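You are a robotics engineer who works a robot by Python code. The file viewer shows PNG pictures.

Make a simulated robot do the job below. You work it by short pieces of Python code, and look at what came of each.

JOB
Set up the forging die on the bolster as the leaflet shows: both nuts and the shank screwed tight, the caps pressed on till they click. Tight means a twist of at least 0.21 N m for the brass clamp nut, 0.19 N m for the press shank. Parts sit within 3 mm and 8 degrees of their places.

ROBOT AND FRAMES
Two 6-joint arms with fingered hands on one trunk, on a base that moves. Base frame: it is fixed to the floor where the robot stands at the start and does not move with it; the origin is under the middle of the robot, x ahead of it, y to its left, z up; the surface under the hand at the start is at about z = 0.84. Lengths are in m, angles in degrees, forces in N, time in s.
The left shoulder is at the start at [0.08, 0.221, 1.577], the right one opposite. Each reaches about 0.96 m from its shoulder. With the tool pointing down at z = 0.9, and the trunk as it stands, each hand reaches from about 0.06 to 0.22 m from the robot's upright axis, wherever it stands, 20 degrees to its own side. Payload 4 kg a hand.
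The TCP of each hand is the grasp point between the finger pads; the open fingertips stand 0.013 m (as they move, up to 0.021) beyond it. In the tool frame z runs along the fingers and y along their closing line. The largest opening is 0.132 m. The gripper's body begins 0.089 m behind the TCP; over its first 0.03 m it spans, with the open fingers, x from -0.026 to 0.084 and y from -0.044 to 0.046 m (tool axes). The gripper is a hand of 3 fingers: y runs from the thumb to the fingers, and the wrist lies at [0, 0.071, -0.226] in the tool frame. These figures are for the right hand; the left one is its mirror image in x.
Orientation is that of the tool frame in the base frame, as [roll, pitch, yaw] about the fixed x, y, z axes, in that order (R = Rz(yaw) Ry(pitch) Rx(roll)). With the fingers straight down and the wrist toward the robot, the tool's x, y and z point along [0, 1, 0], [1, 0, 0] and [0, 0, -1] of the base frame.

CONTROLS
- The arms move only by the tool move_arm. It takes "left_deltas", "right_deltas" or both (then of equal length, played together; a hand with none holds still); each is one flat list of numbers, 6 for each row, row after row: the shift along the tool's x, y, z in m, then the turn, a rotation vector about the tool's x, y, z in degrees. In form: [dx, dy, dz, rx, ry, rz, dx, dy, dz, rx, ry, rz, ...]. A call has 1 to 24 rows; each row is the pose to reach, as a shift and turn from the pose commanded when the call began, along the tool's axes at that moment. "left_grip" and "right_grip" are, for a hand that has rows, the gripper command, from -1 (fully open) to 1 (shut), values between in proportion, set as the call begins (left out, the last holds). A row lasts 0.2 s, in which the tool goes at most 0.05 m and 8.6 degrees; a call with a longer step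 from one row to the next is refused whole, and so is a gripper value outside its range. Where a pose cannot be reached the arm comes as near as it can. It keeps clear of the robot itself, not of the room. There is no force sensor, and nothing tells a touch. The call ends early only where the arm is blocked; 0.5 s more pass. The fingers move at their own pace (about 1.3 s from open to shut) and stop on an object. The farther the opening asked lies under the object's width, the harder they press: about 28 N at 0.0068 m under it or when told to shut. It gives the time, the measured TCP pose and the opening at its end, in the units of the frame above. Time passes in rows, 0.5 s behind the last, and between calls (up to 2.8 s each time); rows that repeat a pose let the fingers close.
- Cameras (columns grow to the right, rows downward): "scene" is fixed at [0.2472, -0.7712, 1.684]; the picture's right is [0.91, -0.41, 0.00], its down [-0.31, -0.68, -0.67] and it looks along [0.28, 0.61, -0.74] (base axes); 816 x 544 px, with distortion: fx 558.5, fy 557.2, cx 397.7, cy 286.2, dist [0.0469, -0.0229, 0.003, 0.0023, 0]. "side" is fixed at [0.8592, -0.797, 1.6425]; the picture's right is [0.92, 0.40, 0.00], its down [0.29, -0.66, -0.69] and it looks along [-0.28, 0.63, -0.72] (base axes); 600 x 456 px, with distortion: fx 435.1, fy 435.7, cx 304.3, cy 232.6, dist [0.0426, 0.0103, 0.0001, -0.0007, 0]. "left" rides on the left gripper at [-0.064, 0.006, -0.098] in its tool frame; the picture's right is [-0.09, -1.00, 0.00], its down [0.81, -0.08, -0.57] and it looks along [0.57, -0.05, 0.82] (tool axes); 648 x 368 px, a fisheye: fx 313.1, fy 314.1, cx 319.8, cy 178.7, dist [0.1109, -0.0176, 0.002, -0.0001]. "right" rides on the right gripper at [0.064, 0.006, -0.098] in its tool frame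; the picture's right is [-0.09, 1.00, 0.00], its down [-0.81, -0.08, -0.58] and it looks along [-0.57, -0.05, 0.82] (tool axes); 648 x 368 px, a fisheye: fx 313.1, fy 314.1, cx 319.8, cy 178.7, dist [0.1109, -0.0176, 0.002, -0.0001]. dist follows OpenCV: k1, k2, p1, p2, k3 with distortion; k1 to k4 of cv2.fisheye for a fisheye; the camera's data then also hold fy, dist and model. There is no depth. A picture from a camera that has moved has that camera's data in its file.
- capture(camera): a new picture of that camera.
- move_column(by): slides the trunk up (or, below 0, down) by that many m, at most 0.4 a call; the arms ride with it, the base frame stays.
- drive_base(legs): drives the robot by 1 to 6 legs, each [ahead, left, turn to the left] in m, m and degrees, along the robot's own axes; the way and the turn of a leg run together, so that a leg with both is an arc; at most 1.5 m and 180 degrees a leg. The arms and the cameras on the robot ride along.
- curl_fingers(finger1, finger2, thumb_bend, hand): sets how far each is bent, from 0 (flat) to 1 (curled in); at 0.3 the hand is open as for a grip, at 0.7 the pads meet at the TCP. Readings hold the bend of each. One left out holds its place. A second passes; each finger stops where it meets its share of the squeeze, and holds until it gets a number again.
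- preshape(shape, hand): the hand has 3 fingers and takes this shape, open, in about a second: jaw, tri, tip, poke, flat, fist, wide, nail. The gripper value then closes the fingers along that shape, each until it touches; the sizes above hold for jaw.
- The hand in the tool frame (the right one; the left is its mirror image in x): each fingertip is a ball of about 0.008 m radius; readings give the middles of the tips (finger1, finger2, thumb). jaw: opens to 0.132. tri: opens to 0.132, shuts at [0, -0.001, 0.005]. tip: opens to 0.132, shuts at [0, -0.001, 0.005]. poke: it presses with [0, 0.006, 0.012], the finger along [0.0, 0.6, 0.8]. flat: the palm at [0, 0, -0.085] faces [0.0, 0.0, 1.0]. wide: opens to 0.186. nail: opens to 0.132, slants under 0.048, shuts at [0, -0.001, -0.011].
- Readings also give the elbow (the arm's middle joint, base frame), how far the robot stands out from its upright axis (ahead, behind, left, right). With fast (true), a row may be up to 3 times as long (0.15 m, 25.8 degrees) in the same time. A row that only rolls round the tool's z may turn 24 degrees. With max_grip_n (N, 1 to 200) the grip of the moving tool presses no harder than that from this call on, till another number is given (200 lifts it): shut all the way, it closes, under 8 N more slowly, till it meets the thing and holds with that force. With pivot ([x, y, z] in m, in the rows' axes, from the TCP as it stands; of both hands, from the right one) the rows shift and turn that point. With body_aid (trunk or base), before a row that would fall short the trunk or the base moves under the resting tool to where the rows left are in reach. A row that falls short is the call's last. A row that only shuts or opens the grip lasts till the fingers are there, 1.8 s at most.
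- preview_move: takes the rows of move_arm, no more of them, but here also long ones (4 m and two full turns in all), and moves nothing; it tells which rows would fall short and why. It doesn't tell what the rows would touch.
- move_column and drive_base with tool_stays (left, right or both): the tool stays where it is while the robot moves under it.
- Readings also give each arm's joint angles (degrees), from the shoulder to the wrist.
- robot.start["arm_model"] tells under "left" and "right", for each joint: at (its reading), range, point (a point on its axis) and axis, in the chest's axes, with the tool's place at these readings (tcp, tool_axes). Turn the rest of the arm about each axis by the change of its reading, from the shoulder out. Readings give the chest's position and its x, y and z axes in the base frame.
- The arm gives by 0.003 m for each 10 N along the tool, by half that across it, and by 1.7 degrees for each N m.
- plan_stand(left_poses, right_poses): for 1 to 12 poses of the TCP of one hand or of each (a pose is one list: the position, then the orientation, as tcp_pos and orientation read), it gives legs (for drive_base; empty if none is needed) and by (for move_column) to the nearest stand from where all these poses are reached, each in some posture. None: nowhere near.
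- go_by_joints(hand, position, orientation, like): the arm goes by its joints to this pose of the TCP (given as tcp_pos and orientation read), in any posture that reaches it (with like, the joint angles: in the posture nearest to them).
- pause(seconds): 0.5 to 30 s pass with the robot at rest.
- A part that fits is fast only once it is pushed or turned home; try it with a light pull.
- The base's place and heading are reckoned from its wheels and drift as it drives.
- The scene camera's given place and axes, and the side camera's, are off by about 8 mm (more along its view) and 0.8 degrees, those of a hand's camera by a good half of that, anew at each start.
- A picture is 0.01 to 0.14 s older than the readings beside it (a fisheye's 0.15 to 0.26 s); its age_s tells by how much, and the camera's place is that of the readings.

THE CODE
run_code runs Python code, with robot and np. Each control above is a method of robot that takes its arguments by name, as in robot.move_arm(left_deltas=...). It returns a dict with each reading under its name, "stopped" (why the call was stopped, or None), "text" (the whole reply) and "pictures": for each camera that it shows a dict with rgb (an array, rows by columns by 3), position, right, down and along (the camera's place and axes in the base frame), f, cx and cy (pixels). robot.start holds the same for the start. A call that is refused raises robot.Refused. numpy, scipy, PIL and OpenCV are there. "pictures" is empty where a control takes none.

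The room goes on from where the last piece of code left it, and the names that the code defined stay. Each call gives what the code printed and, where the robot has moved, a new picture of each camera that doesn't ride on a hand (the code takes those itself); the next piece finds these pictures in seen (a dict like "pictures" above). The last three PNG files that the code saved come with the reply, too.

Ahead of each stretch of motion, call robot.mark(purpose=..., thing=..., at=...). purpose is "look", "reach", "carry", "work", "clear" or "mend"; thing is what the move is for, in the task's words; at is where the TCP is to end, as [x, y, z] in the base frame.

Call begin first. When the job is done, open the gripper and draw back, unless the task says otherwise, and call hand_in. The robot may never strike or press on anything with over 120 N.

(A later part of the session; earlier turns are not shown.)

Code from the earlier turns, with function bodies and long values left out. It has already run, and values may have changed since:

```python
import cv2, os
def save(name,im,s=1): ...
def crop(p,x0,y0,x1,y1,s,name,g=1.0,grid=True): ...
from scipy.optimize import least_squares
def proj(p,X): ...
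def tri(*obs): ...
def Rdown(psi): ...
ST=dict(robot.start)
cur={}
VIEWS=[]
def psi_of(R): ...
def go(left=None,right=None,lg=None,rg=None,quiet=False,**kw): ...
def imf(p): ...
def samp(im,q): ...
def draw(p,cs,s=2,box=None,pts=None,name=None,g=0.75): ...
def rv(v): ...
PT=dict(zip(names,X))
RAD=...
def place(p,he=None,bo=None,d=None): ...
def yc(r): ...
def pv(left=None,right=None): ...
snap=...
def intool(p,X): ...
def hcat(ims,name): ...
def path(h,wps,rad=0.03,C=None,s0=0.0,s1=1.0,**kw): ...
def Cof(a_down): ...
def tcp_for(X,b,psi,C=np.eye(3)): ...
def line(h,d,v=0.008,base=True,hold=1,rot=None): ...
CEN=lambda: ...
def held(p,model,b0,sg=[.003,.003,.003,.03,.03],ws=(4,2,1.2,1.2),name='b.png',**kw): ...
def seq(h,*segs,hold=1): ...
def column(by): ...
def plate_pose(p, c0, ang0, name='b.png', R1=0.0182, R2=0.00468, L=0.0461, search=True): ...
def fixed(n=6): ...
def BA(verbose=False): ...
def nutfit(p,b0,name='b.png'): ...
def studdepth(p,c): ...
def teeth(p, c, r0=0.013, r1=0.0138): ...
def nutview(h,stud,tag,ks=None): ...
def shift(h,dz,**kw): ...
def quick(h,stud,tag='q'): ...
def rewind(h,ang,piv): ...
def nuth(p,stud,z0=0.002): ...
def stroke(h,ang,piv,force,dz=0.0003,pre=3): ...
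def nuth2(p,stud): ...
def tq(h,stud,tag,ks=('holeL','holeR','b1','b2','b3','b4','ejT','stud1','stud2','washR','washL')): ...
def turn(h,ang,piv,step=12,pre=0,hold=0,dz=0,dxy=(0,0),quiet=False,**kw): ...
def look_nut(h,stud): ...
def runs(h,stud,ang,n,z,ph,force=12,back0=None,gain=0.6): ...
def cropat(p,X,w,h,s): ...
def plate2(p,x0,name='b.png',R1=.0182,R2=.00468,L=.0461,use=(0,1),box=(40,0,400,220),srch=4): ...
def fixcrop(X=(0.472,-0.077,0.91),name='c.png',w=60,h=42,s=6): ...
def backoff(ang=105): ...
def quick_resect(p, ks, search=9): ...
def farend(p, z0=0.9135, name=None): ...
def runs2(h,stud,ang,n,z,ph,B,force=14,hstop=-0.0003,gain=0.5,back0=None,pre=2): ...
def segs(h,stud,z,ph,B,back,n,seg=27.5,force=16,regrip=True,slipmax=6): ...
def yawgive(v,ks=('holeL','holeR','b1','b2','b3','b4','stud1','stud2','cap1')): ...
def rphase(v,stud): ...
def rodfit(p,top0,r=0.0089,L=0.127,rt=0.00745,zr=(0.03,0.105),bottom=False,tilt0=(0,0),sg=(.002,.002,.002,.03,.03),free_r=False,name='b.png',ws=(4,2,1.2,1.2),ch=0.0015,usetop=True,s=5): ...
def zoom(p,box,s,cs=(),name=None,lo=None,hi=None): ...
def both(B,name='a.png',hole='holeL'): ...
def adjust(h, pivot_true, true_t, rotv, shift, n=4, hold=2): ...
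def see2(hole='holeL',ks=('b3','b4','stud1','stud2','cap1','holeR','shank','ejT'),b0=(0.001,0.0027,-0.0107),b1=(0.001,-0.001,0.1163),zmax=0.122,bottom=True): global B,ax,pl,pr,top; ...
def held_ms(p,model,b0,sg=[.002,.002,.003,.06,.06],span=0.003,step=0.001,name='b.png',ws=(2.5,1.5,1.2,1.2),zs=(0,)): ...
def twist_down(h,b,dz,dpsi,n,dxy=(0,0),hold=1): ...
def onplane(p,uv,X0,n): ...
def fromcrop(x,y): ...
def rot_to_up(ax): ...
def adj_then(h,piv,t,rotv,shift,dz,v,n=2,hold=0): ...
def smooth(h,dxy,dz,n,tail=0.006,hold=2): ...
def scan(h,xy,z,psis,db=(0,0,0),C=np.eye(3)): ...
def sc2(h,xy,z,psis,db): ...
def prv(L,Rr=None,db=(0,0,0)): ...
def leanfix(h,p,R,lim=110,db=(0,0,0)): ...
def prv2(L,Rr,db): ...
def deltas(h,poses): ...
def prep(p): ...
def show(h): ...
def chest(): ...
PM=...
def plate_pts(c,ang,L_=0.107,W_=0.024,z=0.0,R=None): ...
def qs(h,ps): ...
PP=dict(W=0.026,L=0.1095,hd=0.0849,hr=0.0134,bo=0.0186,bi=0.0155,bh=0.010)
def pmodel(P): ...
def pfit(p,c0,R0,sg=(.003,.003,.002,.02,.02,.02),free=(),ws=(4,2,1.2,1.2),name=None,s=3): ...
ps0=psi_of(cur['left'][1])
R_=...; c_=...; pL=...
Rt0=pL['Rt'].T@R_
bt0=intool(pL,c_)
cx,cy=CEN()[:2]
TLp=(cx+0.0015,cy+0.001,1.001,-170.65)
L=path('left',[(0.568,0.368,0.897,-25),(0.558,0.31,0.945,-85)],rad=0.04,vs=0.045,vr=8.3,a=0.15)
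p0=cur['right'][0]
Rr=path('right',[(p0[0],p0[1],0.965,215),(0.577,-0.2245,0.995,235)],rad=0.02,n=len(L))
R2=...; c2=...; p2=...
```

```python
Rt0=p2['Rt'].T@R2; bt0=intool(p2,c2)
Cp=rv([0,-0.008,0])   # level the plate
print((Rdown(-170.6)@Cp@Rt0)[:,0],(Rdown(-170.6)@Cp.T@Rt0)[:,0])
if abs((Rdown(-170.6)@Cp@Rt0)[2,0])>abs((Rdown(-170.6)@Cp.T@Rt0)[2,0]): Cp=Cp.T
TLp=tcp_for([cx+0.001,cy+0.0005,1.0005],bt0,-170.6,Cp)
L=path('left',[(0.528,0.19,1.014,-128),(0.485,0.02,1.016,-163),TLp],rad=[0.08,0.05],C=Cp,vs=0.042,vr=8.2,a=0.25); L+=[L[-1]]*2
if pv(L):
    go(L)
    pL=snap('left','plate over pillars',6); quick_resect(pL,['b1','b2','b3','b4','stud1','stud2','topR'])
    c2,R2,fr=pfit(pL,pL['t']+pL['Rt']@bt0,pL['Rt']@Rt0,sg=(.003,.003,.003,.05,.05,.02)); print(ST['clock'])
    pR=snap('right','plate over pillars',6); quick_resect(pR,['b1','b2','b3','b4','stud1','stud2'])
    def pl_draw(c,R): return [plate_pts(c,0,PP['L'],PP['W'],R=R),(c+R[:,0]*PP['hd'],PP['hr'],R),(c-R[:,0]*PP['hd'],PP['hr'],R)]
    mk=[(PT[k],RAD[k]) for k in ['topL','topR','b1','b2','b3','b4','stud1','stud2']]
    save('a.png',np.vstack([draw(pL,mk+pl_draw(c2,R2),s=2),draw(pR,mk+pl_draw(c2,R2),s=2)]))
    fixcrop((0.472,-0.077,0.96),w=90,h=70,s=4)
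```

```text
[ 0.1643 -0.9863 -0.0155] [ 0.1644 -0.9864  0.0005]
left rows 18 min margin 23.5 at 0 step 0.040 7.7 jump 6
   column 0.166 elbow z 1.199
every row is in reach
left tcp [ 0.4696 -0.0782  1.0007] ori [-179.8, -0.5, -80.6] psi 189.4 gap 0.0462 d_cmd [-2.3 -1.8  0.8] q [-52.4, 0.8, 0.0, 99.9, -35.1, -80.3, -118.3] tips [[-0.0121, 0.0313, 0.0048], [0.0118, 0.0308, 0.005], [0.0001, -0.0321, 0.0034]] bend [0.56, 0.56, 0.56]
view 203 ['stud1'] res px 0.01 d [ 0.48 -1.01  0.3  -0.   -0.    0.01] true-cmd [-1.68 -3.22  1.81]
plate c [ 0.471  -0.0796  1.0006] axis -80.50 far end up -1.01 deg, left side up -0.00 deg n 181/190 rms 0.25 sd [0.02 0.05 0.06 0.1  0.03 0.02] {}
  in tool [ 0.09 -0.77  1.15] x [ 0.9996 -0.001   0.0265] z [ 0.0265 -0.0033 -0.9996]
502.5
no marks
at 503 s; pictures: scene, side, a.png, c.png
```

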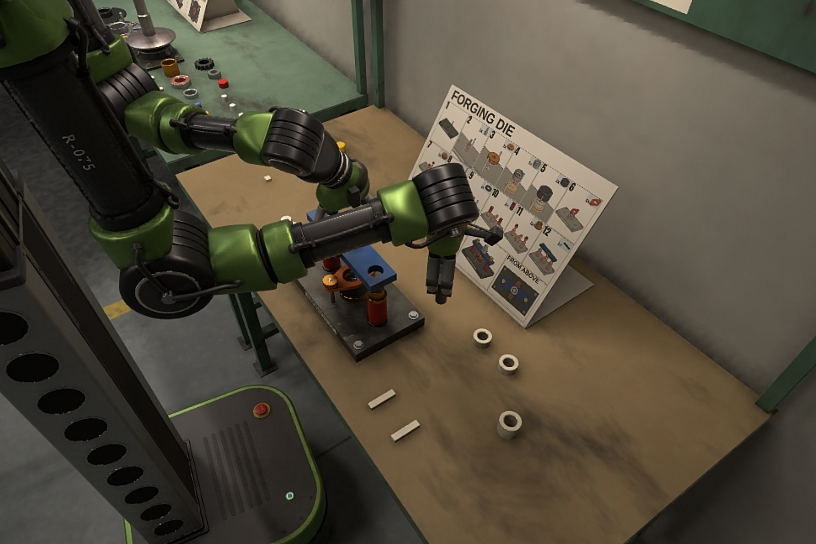

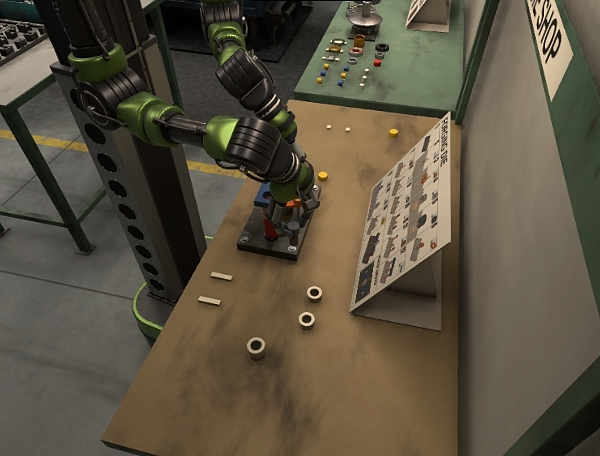

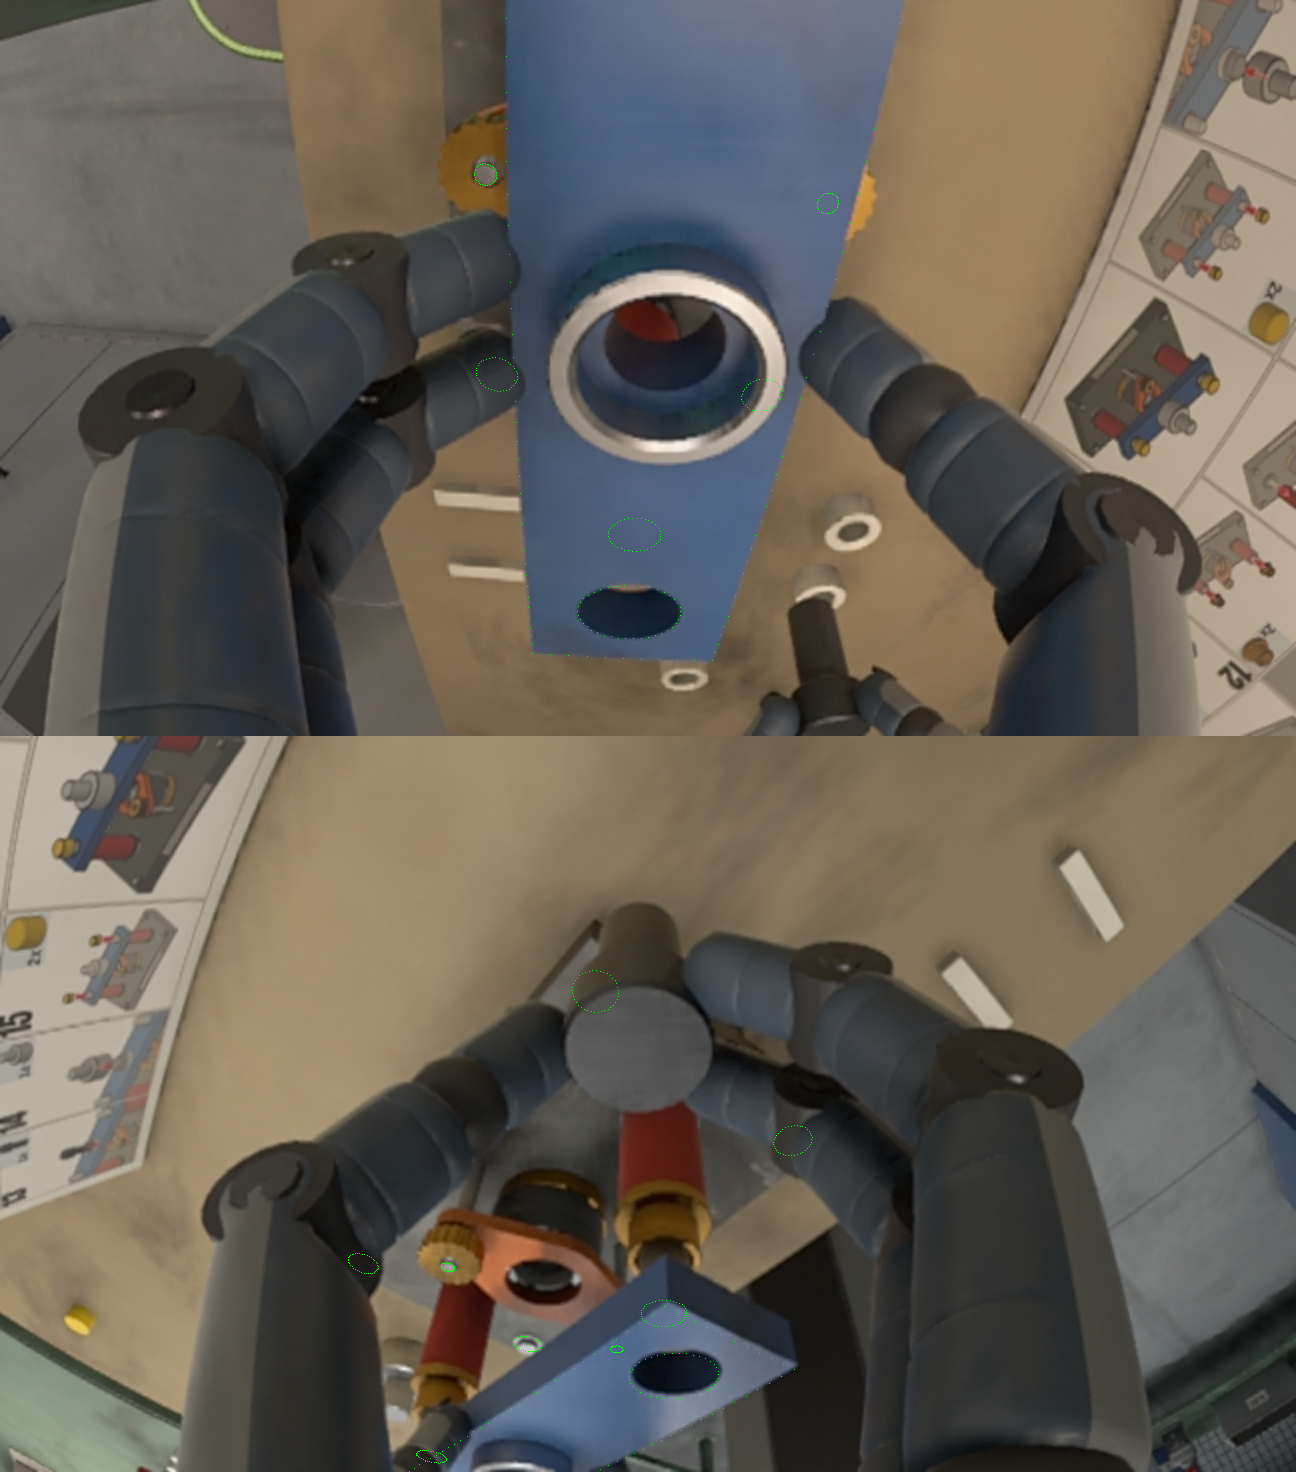

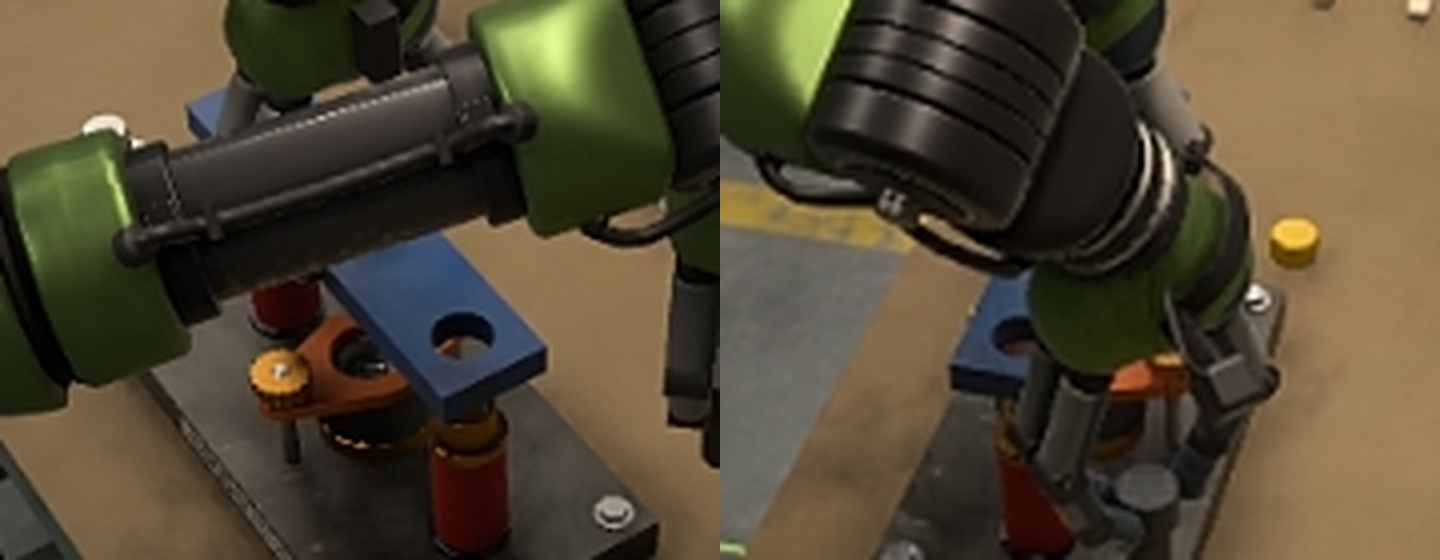

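```python
print(ST['clock'])
def ring(c,r,a0=-180,a1=180,n=24,cam=None,R=None):
    ac=0 if cam is None else np.arctan2(cam['position'][1]-c[1],cam['position'][0]-c[0])
    t=ac+np.radians(np.linspace(a0,a1,n)); return np.array(c)+np.c_[r*np.cos(t),r*np.sin(t),0*t],np.c_[-np.sin(t),np.cos(t),0*t]
def seg(a,b,n=12):
    a,b=np.array(a,float),np.array(b,float); return a+np.outer(np.linspace(0,1,n),b-a),np.tile((b-a)/np.linalg.norm(b-a),(n,1))
def joint(sets,objs,ws=(3,2,1.2,1.2),vsg=[.0015,.0015,.001,.002,.002,.002]):
    # sets: (view,obj name or None,(X,T)); objs: name->(c,R,sg)
    V=[]; [V.append(s[0]) for s in sets if not any(s[0] is v for v in V)]; O=list(objs)
    sg=np.r_[np.tile(vsg,len(V)),np.concatenate([objs[o][2] for o in O])]; x=np.zeros(len(sg))
    for i,v in enumerate(V): x[6*i:6*i+6]=v.get('d',np.zeros(6))
    def pose(x,o): k=6*len(V)+6*O.index(o); return objs[o][0]+x[k:k+3],objs[o][1]@rv(x[k+3:k+6])
    def pts(x):
        for i,v in enumerate(V): place(v,d=x[6*i:6*i+6])
        out=[]
        for v,o,(X,T_) in sets:
            if o: c,R=pose(x,o); X=c+X@R.T; T_=T_@R.T
            q=proj(v,X); t=proj(v,X+1e-4*T_)-q; N=np.c_[t[:,1],-t[:,0]]; out.append((q,N/np.linalg.norm(N,axis=1)[:,None]))
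        return out
    for w in ws:
        E=[]
        for (v,o,_),(q,N) in zip(sets,pts(x)):
            im=imf(v); ss=np.arange(-w,w+.01,0.1); Q=q[:,None]+ss[None,:,None]*N[:,None]
            g=np.linalg.norm(samp(im,Q+0.7*N[:,None])-samp(im,Q-0.7*N[:,None]),axis=-1); mx=g.max(1); k=g.argmax(1)
            ok=(k>0)&(k<len(ss)-1)&(mx>4)&(q[:,1]>2)&(q[:,1]<365)&(q[:,0]>2)&(q[:,0]<645); wt=np.maximum(g-0.75*mx[:,None],0)
            E.append((q+((wt*ss).sum(1)/np.maximum(wt.sum(1),1e-9))[:,None]*N,N,ok))
        f=lambda y:np.r_[np.concatenate([((q-e)*N).sum(1)[ok] for (q,_),(e,N,ok) in zip(pts(y),E)])/0.5,y/sg]
        sol=least_squares(f,x,x_scale=sg,loss='soft_l1',f_scale=1.0); x=sol.x
    P_=pts(x); sd=np.sqrt(np.diag(np.linalg.pinv(sol.jac.T@sol.jac)))
    for i,v in enumerate(V): v['d']=x[6*i:6*i+6].copy(); place(v); print(v['h'],'d',np.round(v['d']*np.array([1000]*3+[57.3]*3),2),'true-cmd',np.round((v['t']-v['cmd'][0])*1000,2))
    print('res',[ '%.2f'%np.median(np.abs(((q-e)*N).sum(1)[ok])) if ok.any() else '-' for (q,_),(e,N,ok) in zip(P_,E)])
    res={o:pose(x,o) for o in O}
    for o in O: k=6*len(V)+6*O.index(o); c,R=res[o]; print(o,np.round(c,4),'axis %.2f'%np.degrees(np.arctan2(R[1,0],R[0,0])),'z',np.round(R[:,2],4),'sd',np.round(sd[k:k+3]*1000,2))
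    def pic(v,box,s):
        img=crop(v,*box,s,None,0.75); lo=np.array(box[:2])
        for (vv,o,_),(q,_),(e,N,ok) in zip(sets,P_,E):
            if vv is v:
                for Pq,col in ((q,(0,255,0)),(e[ok],(255,0,255))):
                    for a_ in (Pq-lo+.5)*s-.5:
                        if np.abs(a_).max()<1e4: cv2.circle(img,(int(round(a_[0])),int(round(a_[1]))),1,col,-1)
        return img
    return res,pic
Lp,W,hd=PP['L'],PP['W'],PP['hd']; O0=np.zeros(3)
def bush_edges(v,c,a=95):
    ac=np.degrees(np.arctan2(v['position'][1]-c[1],v['position'][0]-c[0]))
    return [ring([0,0,-0.016],0.0176,ac-a,ac+a,20),ring([0,0,0],0.01264,ac-a,ac+a,16)]
bR0=np.array([0.4860,-0.1608,0.953]); bL0=np.array([0.458,0.007,0.953])
sets=[(pL,'plate',pmodel(PP)),(pL,None,ring(PT['stud1'],0.003,n=16)),
      (pR,'plate',ring([hd,0,0],PP['hr'],n=30)),(pR,'plate',seg([Lp,-W+.003,0],[Lp,W-.003,0])),(pR,'plate',seg([0.02,W,0],[Lp-.003,W,0],16)),(pR,'plate',seg([0.03,-W,0],[Lp-.003,-W,0],16)),
      (pR,None,ring(PT['stud2'],0.003,n=12)),(pR,None,ring(PT['b3'],0.0093,n=16)),(pR,None,ring(PT['orP'],0.0182,n=24))]
sets+=[(pR,'bR',e) for e in bush_edges(pR,bR0)]+[(pR,'bL',e) for e in bush_edges(pR,bL0,70)]
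bs=[.0006,.0006,.0005,.003,.003,1e-4]
res,pic=joint(sets,dict(plate=(c2,R2,[.003,.003,.003,.03,.03,.02]),bR=(bR0,np.eye(3),bs),bL=(bL0,np.eye(3),bs)))
save('a.png',pic(pR,(180,200,420,368),6))
c,R=res['plate']; 
for sgn,k in ((1,'bR'),(-1,'bL')): print(k,'hole bottom',np.round(c+sgn*hd*R[:,0]-0.016*R[:,2],4),'bush',np.round(res[k][0],4))
```

```text
502.5
left d [ 0.45 -1.43 -0.69 -0.01  0.07  0.02] true-cmd [-1.71 -3.64  0.82]
right d [-0.45  0.19 -0.47 -0.16 -0.15 -0.06] true-cmd [-0.36 -1.08  0.91]
res ['0.15', '0.16', '0.11', '0.12', '0.09', '0.08', '0.34', '0.40', '0.58', '0.25', '0.13', '0.16', '0.33']
plate [ 0.471  -0.08    0.9996] axis -80.48 z [ 0.0041 -0.0173  0.9998] sd [0.2  0.18 0.3 ]
bR [ 0.4859 -0.1605  0.9532] axis -0.00 z [-0.0001 -0.0001  1.    ] sd [0.35 0.32 0.41]
bL [0.4573 0.0069 0.9532] axis -0.00 z [-0.0001 -0.      1.    ] sd [0.56 0.53 0.36]
bR hole bottom [ 0.485  -0.1634  0.9821] bush [ 0.4859 -0.1605  0.9532]
bL hole bottom [0.4569 0.004  0.9851] bush [0.4573 0.0069 0.9532]
at 503 s; pictures: a.png
```

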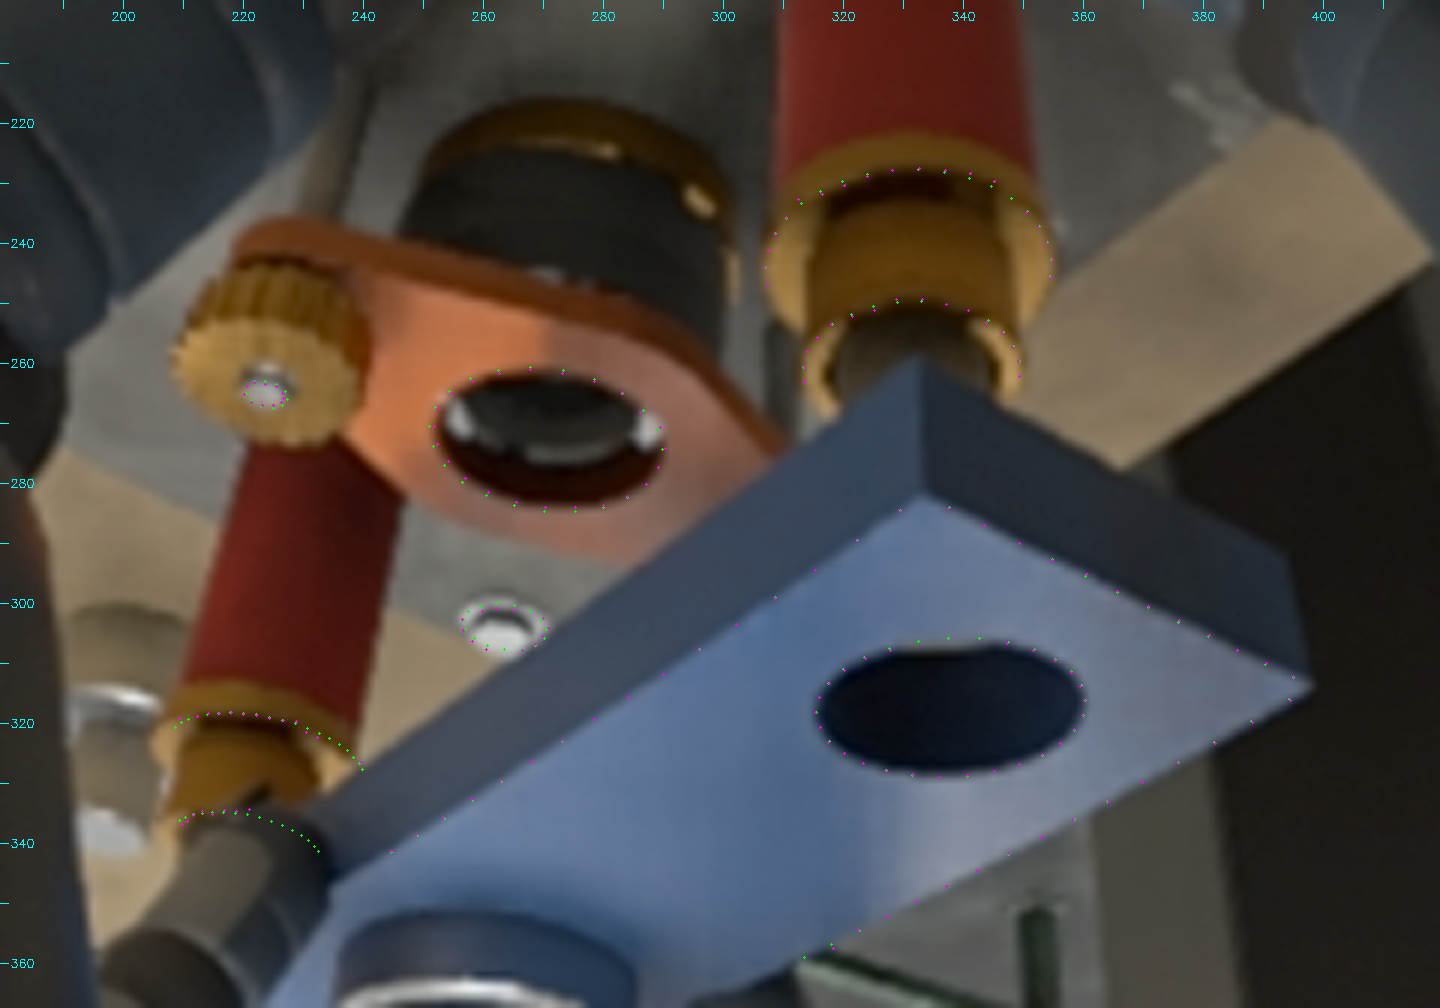

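```python
L=adj_then('left',c,pL['t'],rot_to_up(R[:,2]),[0.0006,0.0032,-0.004],-0.0232,0.008,n=2,hold=1)
if pv(L):
    go(L)
    def plate_look(tag):
        global pL,pR,c,R,bt0,Rt0,res
        bt0=intool(pL,c); Rt0=pL['Rt'].T@R; dL=pL['d'].copy(); dR=pR['d'].copy()
        pL=snap('left',tag,6); pR=snap('right',tag,6); pR['d']=dR; place(pR)
        c2,R2,fr=pfit(pL,pL['t']+pL['Rt']@bt0,pL['Rt']@Rt0,sg=(.003,.003,.003,.05,.05,.02),ws=(6,3,1.2,1.2))
        sets=[(pL,'plate',pmodel(PP)),
          (pR,'plate',ring([hd,0,0],PP['hr'],n=30)),(pR,'plate',seg([Lp,-W+.003,0],[Lp,W-.003,0])),(pR,'plate',seg([0.02,W,0],[Lp-.003,W,0],16)),(pR,'plate',seg([0.03,-W,0],[Lp-.003,-W,0],16)),
          (pR,None,ring(PT['stud2'],0.003,n=12)),(pR,None,ring(PT['orP'],0.0182,-100,20,n=14,cam=pR))]
        res,pic=joint(sets,dict(plate=(c2,R2,[.003,.003,.003,.03,.03,.02])),ws=(4,2,1.2,1.2))
        c,R=res['plate']
        for sgn,k in ((1,'R'),(-1,'L')): print(k,'hole bottom',np.round(c+sgn*hd*R[:,0]-0.016*R[:,2],4))
        save('a.png',pic(pR,(180,170,420,368),5)); draw(pL,[(PT[k],RAD[k]) for k in ['topR','b1','b2','stud1','stud2']],s=2,name='b.png'); print(ST['clock'])
    plate_look('plate above bushes')
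```

```text
left rows 7 min margin 36.3 at 0 step 0.008 0.6 jump 1
   column 0.173 elbow z 1.202
every row is in reach
left tcp [ 0.4695 -0.0743  0.9732] ori [180.0, -1.5, -80.5] psi 189.5 gap 0.0462 d_cmd [-3.  -1.1  0.5] q [-51.6, -0.3, 0.0, 96.5, -34.8, -75.8, -115.8] tips [[-0.0121, 0.0313, 0.0048], [0.0118, 0.0308, 0.005], [0.0001, -0.0321, 0.0034]] bend [0.56, 0.56, 0.56]
plate c [ 0.471  -0.0752  0.9721] axis -80.50 far end up -0.33 deg, left side up -0.07 deg n 183/190 rms 0.22 sd [0.02 0.05 0.06 0.1  0.03 0.02] {}
  in tool [ 0.06 -0.78  1.24] x [ 0.9995 -0.0009  0.031 ] z [ 0.031  -0.001  -0.9995]
left d [0.44 0.72 2.04 0.   0.01 0.02] true-cmd [-1.88 -1.33  2.65]
right d [-0.65  0.67 -1.83 -0.01 -0.07 -0.01] true-cmd [-0.56 -0.49 -0.35]
res ['0.14', '0.14', '0.10', '0.06', '0.10', '0.14', '0.18']
plate [ 0.4714 -0.0745  0.9741] axis -80.48 z [ 0.0027 -0.0054  1.    ] sd [0.62 0.87 0.81]
R hole bottom [ 0.4854 -0.1581  0.9576]
L hole bottom [0.4574 0.0094 0.9586]
504.1
at 504 s; pictures: scene, side, a.png, b.png
```

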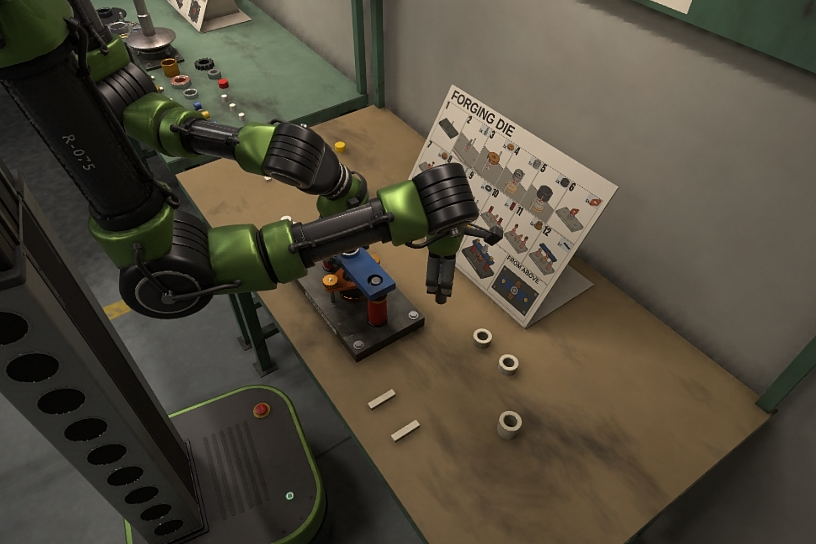

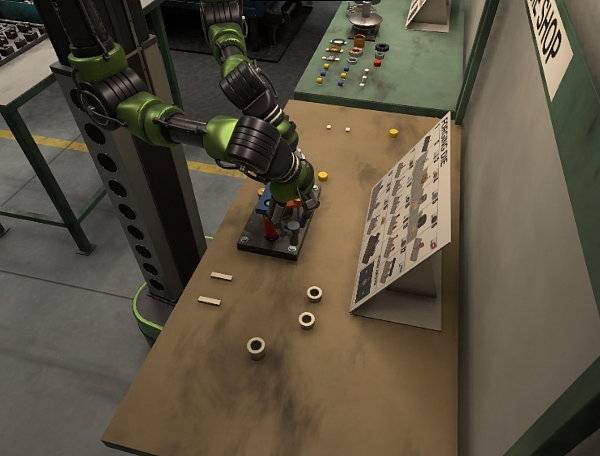

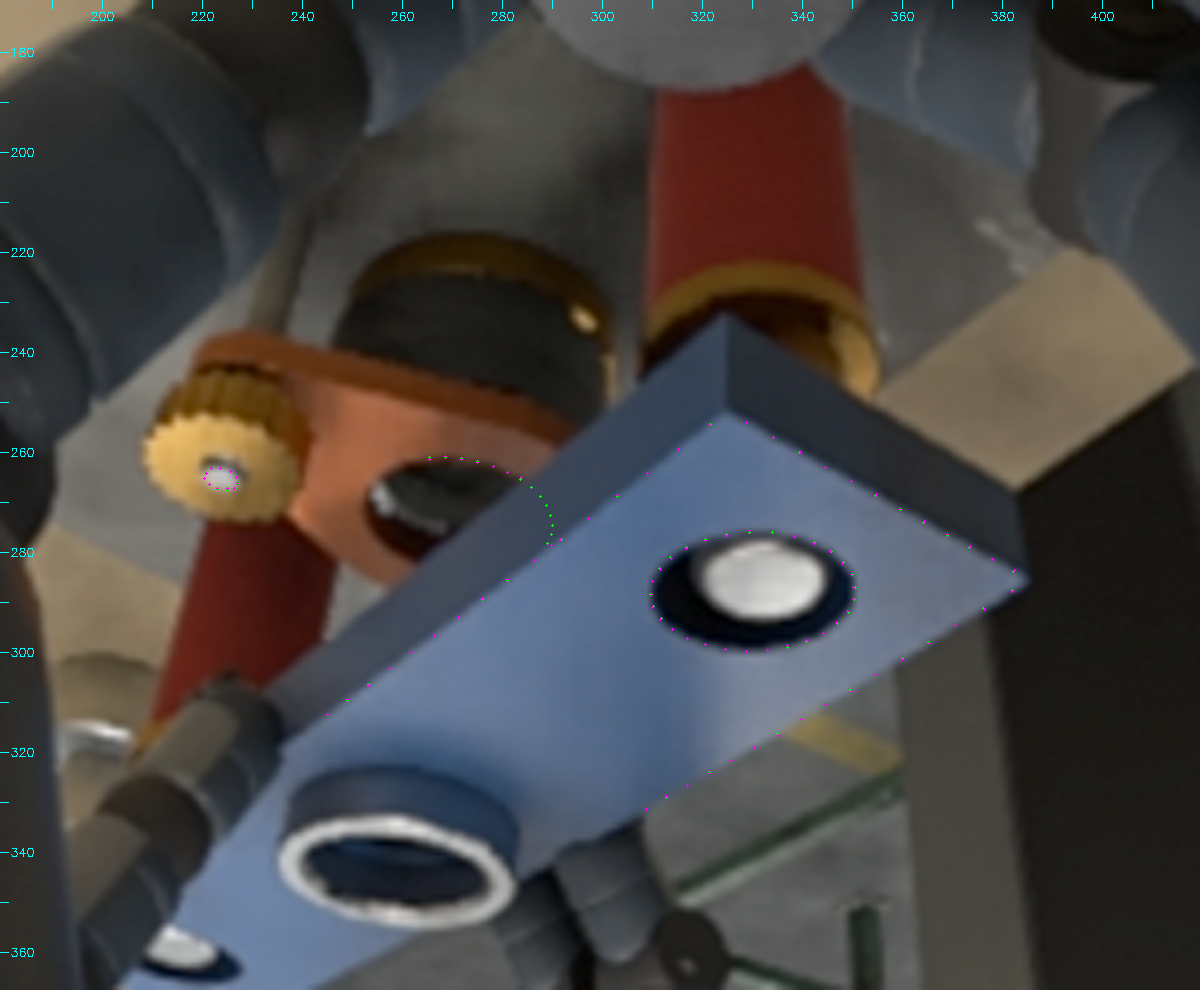

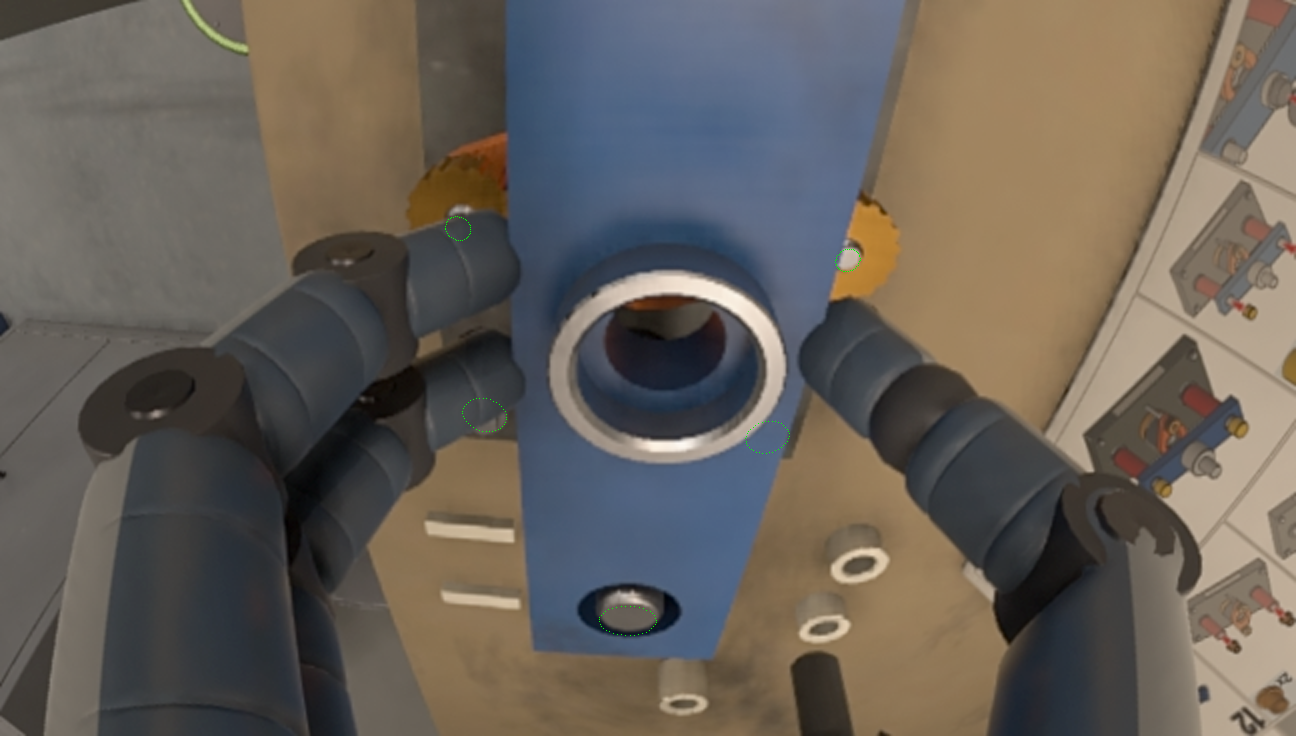

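```python
tR=tri([(pL,(314.5,308.5)),(pR,(332.5,285.7))]) if False else PT['topR']
sets=[(pL,'plate',pmodel(PP)),(pL,None,ring(PT['stud2'],0.003,n=16)),(pL,'tR',ring(O0,0.00745,n=24)),
  (pR,'plate',ring([hd,0,0],PP['hr'],n=30)),(pR,'plate',seg([Lp,-W+.003,0],[Lp,W-.003,0])),(pR,'plate',seg([0.02,W,0],[Lp-.003,W,0],16)),(pR,'plate',seg([0.03,-W,0],[Lp-.003,-W,0],16)),
  (pR,'plate',ring([0,0,PP['bh']],PP['bo'],n=30)),(pR,'plate',ring([-hd,0,0],PP['hr'],-150,30,n=16)),
  (pR,None,ring(PT['stud2'],0.003,n=12)),(pR,None,ring(PT['orP'],0.0182,-30,40,n=10,cam=pR)),(pR,'tR',ring(O0,0.00745,n=24)),(pR,'tL',ring(O0,0.00745,n=16)),(pR,'bR',bush_edges(pR,bR0,60)[0])]
ts=[.001,.001,.0005,.002,.002,1e-4]
res,pic=joint(sets,dict(plate=(c,R,[.003,.003,.003,.03,.03,.02]),tR=(PT['topR'],np.eye(3),ts),tL=(PT['topL'],np.eye(3),ts),bR=(np.array([0.4859,-0.1605,0.9532]),np.eye(3),[.0003,.0003,.0003,.003,.003,1e-4])),ws=(2.5,1.5,1.2,1.2))
c,R=res['plate']
for sgn,k in ((1,'tR'),(-1,'tL')): print(k,'hole bottom',np.round(c+sgn*hd*R[:,0]-0.016*R[:,2],4),'top',np.round(res[k][0],4))
hcat([pic(pR,(195,240,400,368),5),pic(pL,(270,280,360,335),8)],'a.png')
```

```text
left d [ 0.52  0.46  2.6  -0.01  0.03  0.01] true-cmd [-1.8  -1.58  3.2 ]
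right d [-0.51  0.42 -0.84 -0.18 -0.16  0.01] true-cmd [-0.42 -0.74  0.63]
res ['0.15', '0.25', '0.33', '0.13', '0.09', '0.04', '0.12', '0.25', '0.37', '0.10', '0.20', '0.14', '0.27', '0.36']
plate [ 0.4715 -0.0747  0.9747] axis -80.48 z [ 0.0031 -0.0053  1.    ] sd [0.16 0.14 0.18]
tR [ 0.4863 -0.1609  0.974 ] axis 0.00 z [ 0.0005 -0.0005  1.    ] sd [0.23 0.18 0.23]
tL [0.459  0.0066 0.9741] axis 0.00 z [ 0.     -0.0002  1.    ] sd [0.74 1.   0.52]
bR [ 0.4858 -0.1608  0.9531] axis 0.00 z [ 0.0003 -0.0002  1.    ] sd [0.24 0.29 0.28]
tR hole bottom [ 0.4855 -0.1583  0.9582] top [ 0.4863 -0.1609  0.974 ]
tL hole bottom [0.4574 0.0091 0.9592] top [0.459  0.0066 0.9741]
at 504 s; pictures: a.png
```

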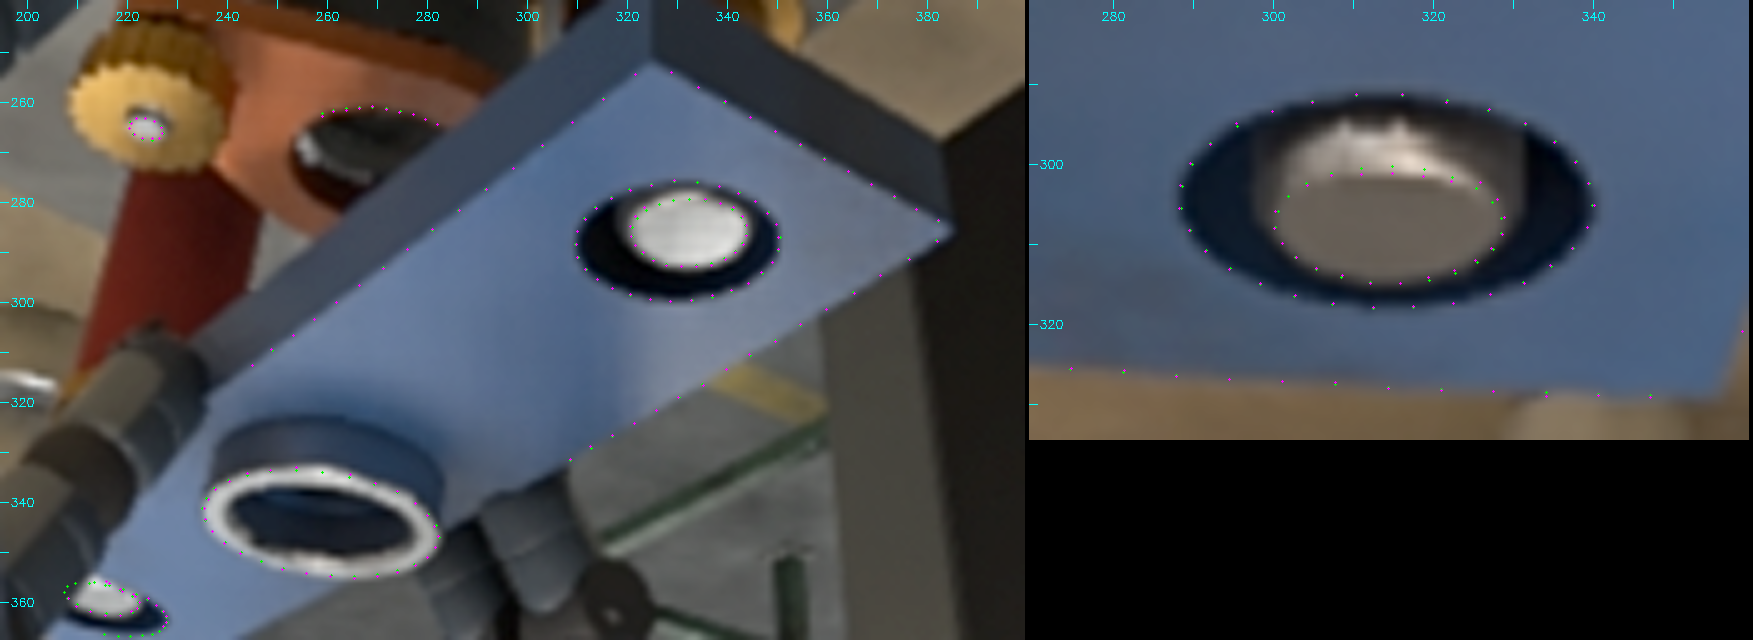

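```python
L=adjust('left',c,pL['t'],rot_to_up(R[:,2])*0.8,[0.0005,-0.0020,-0.004],n=2,hold=2)
go(L)
def plate_look(tag,top=True,bush=False):
    global pL,pR,c,R,bt0,Rt0,res
    bt0=intool(pL,c); Rt0=pL['Rt'].T@R; dL=pL['d'].copy(); dR=pR['d'].copy()
    pL=snap('left',tag,6); pR=snap('right',tag,6); pR['d']=dR; place(pR); pL['d']=dL*[1,1,0.5,1,1,1]; place(pL)
    c2,R2,fr=pfit(pL,pL['t']+pL['Rt']@bt0,pL['Rt']@Rt0,sg=(.003,.003,.003,.05,.05,.02),ws=(6,3,1.2,1.2))
    sets=[(pL,'plate',pmodel(PP)),(pL,None,ring(PT['stud2'],0.003,n=16)),(pL,'tR',ring(O0,0.00745,n=24)),
      (pR,'plate',ring([hd,0,0],PP['hr'],-170,40,n=22)),(pR,'plate',seg([Lp,-W+.003,0],[Lp,W-.003,0])),(pR,'plate',seg([0.02,W,0],[Lp-.003,W,0],16)),(pR,'plate',seg([0.03,-W,0],[Lp-.003,-W,0],16)),
      (pR,'plate',ring([0,0,PP['bh']],PP['bo'],n=30)),
      (pR,None,ring(PT['stud2'],0.003,n=12)),(pR,'tR',ring(O0,0.00745,n=24))]
    res,pic=joint(sets,dict(plate=(c2,R2,[.003,.003,.003,.03,.03,.02]),tR=(np.array([0.4863,-0.1609,0.974]),np.eye(3),[.0006,.0006,.0002,.002,.002,1e-4])),ws=(5,3,1.5,1.2,1.2))
    c,R=res['plate']
    for sgn,k in ((1,'R'),(-1,'L')): print(k,'hole bottom',np.round(c+sgn*hd*R[:,0]-0.016*R[:,2],4))
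    hcat([pic(pR,(195,200,400,368),5),pic(pL,(270,265,360,345),8)],'a.png'); print(ST['clock'])
plate_look('plate at rims')
```

```text
left tcp [ 0.4702 -0.0763  0.9715] ori [-179.9, -1.6, -80.6] psi 189.4 gap 0.0462 d_cmd [-2.8 -1.1  2.8] q [-51.7, -0.1, 0.0, 95.7, -35.0, -75.3, -115.4] tips [[-0.0121, 0.0313, 0.0048], [0.0118, 0.0308, 0.005], [0.0001, -0.0321, 0.0034]] bend [0.56, 0.56, 0.56]
plate c [ 0.4714 -0.0759  0.9715] axis -80.60 far end up 0.07 deg, left side up 0.20 deg n 177/190 rms 0.23 sd [0.02 0.05 0.06 0.1  0.03 0.02] {}
  in tool [ 0.02 -0.74  1.  ] x [ 0.9997 -0.0005  0.0261] z [ 0.0261  0.0028 -0.9997]
left d [ 0.46  0.22 -0.31  0.01  0.07  0.07] true-cmd [-2.42 -1.03  2.16]
right d [-0.58  0.18 -0.79 -0.2  -0.1  -0.07] true-cmd [-0.88 -0.79  0.78]
res ['0.16', '0.26', '0.15', '0.14', '0.10', '0.07', '0.10', '0.25', '0.12', '0.22']
plate [ 0.4713 -0.0761  0.9699] axis -80.55 z [-0.0023  0.0005  1.    ] sd [0.14 0.15 0.18]
tR [ 0.4863 -0.1614  0.9739] axis 0.00 z [ 0.0005 -0.0004  1.    ] sd [0.24 0.19 0.17]
R hole bottom [ 0.4853 -0.1599  0.954 ]
L hole bottom [0.4574 0.0076 0.9538]
505.0
at 505 s; pictures: scene, side, a.png
```

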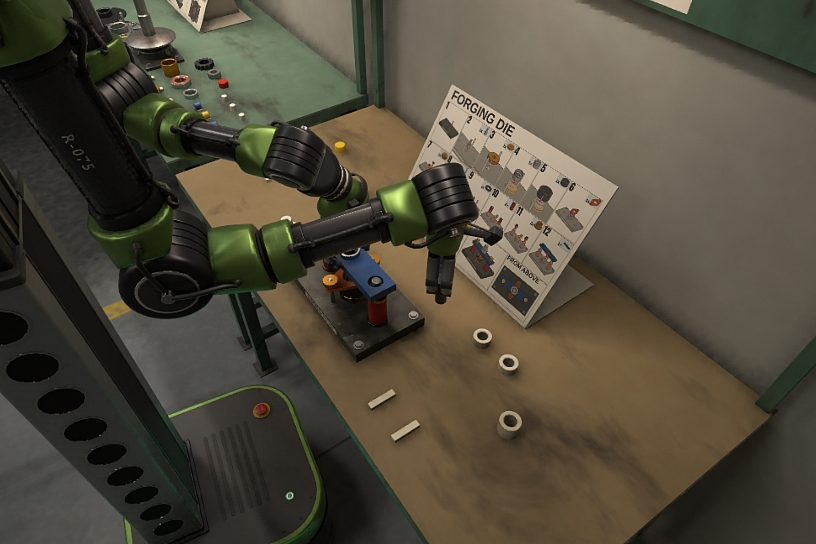

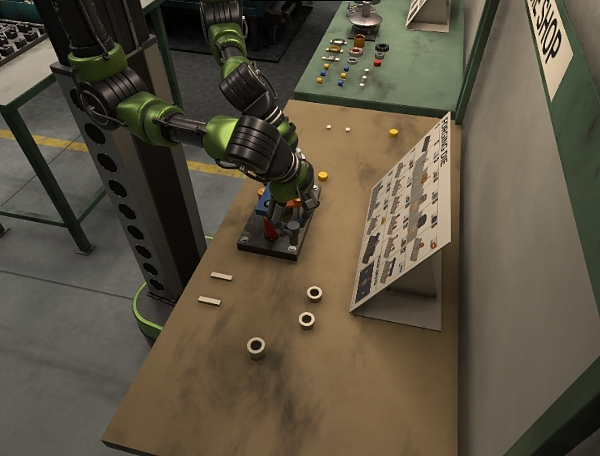

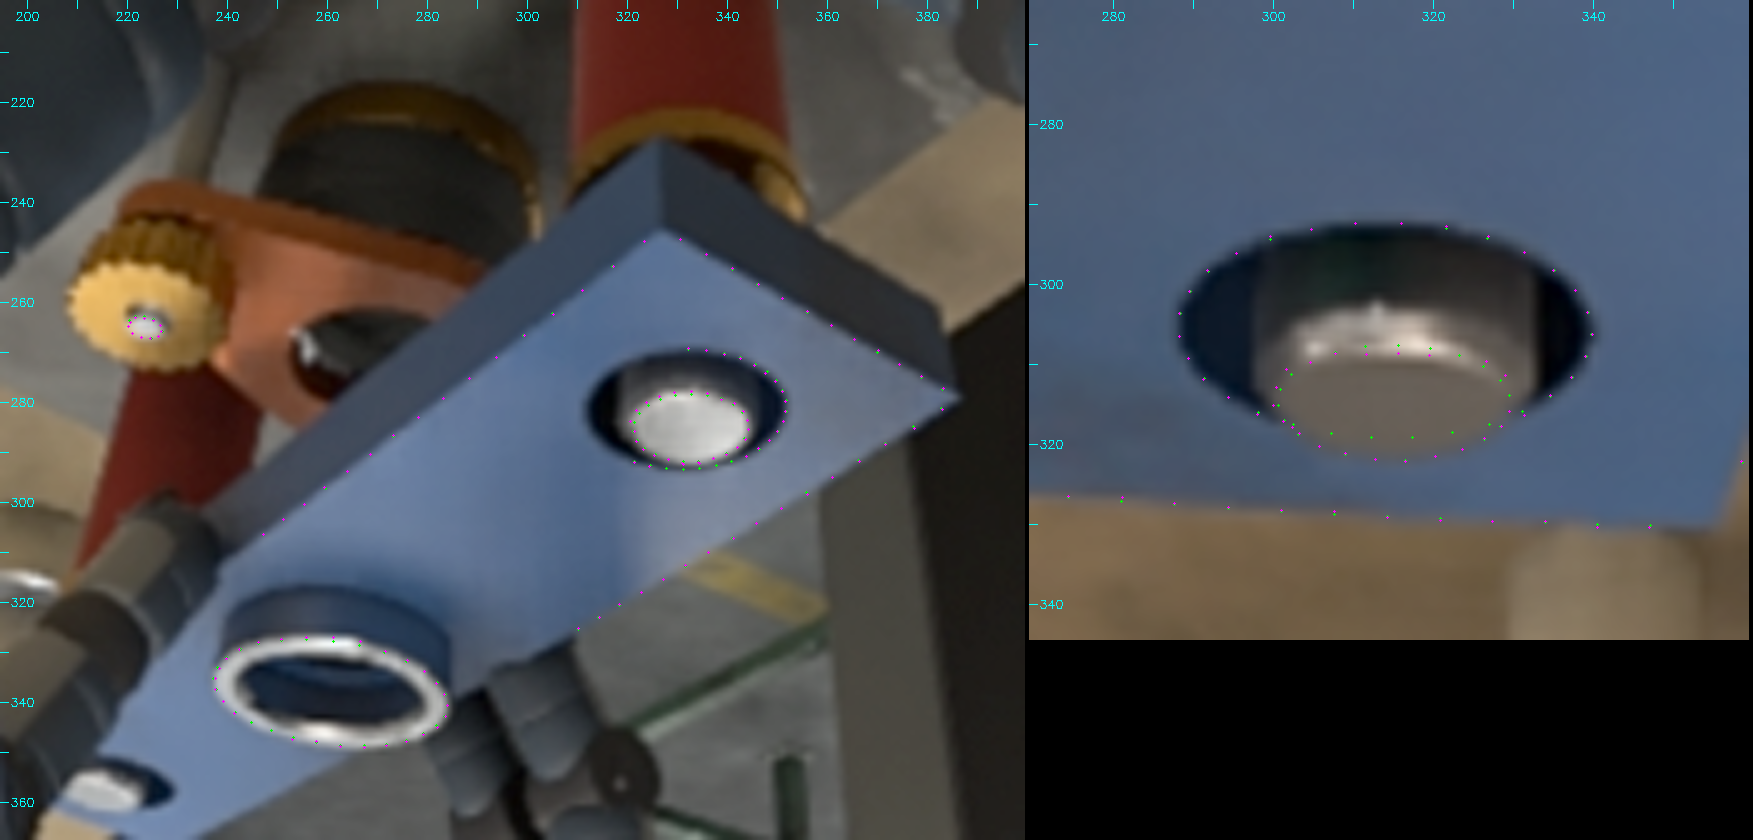

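```python
L=seq('left',([0.0007,-0.0014,0.0003],0.001),([0,0,-0.007],0.0025),hold=2)
print(len(L)); go(L); plate_look('plate entering')
```

```text
8
left tcp [ 0.4725 -0.0767  0.9627] ori [-179.8, -1.6, -80.6] psi 189.4 gap 0.0462 d_cmd [-1.2 -0.1  0.7] q [-51.8, 0.1, 0.0, 94.1, -35.4, -74.1, -114.4] tips [[-0.0121, 0.0313, 0.0048], [0.0118, 0.0308, 0.005], [0.0001, -0.0321, 0.0034]] bend [0.56, 0.56, 0.56]
plate c [ 0.4734 -0.0772  0.9611] axis -80.48 far end up -1.64 deg, left side up 0.76 deg n 171/190 rms 0.24 sd [0.02 0.05 0.06 0.1  0.04 0.02] {}
  in tool [ 0.11 -0.74  1.83] x [ 0.9984 -0.0006  0.0573] z [ 0.0573  0.0103 -0.9983]
left d [-0.49 -0.4  -0.15  0.05  0.32  0.07] true-cmd [-2.05 -1.2   0.89]
right d [-1.02  0.49 -0.6  -0.21 -0.19 -0.03] true-cmd [-0.93 -0.68  0.78]
res ['0.14', '0.16', '0.29', '0.21', '0.04', '0.09', '0.30', '0.20', '0.13', '0.22']
plate [ 0.4724 -0.0778  0.9611] axis -80.49 z [-0.0034 -0.0312  0.9995] sd [0.19 0.14 0.21]
tR [ 0.4857 -0.1613  0.974 ] axis 0.00 z [ 0.0001 -0.0004  1.    ] sd [0.3  0.19 0.17]
R hole bottom [ 0.4865 -0.161   0.9425]
L hole bottom [0.4585 0.0064 0.9477]
507.0
at 507 s; pictures: scene, side, a.png
```

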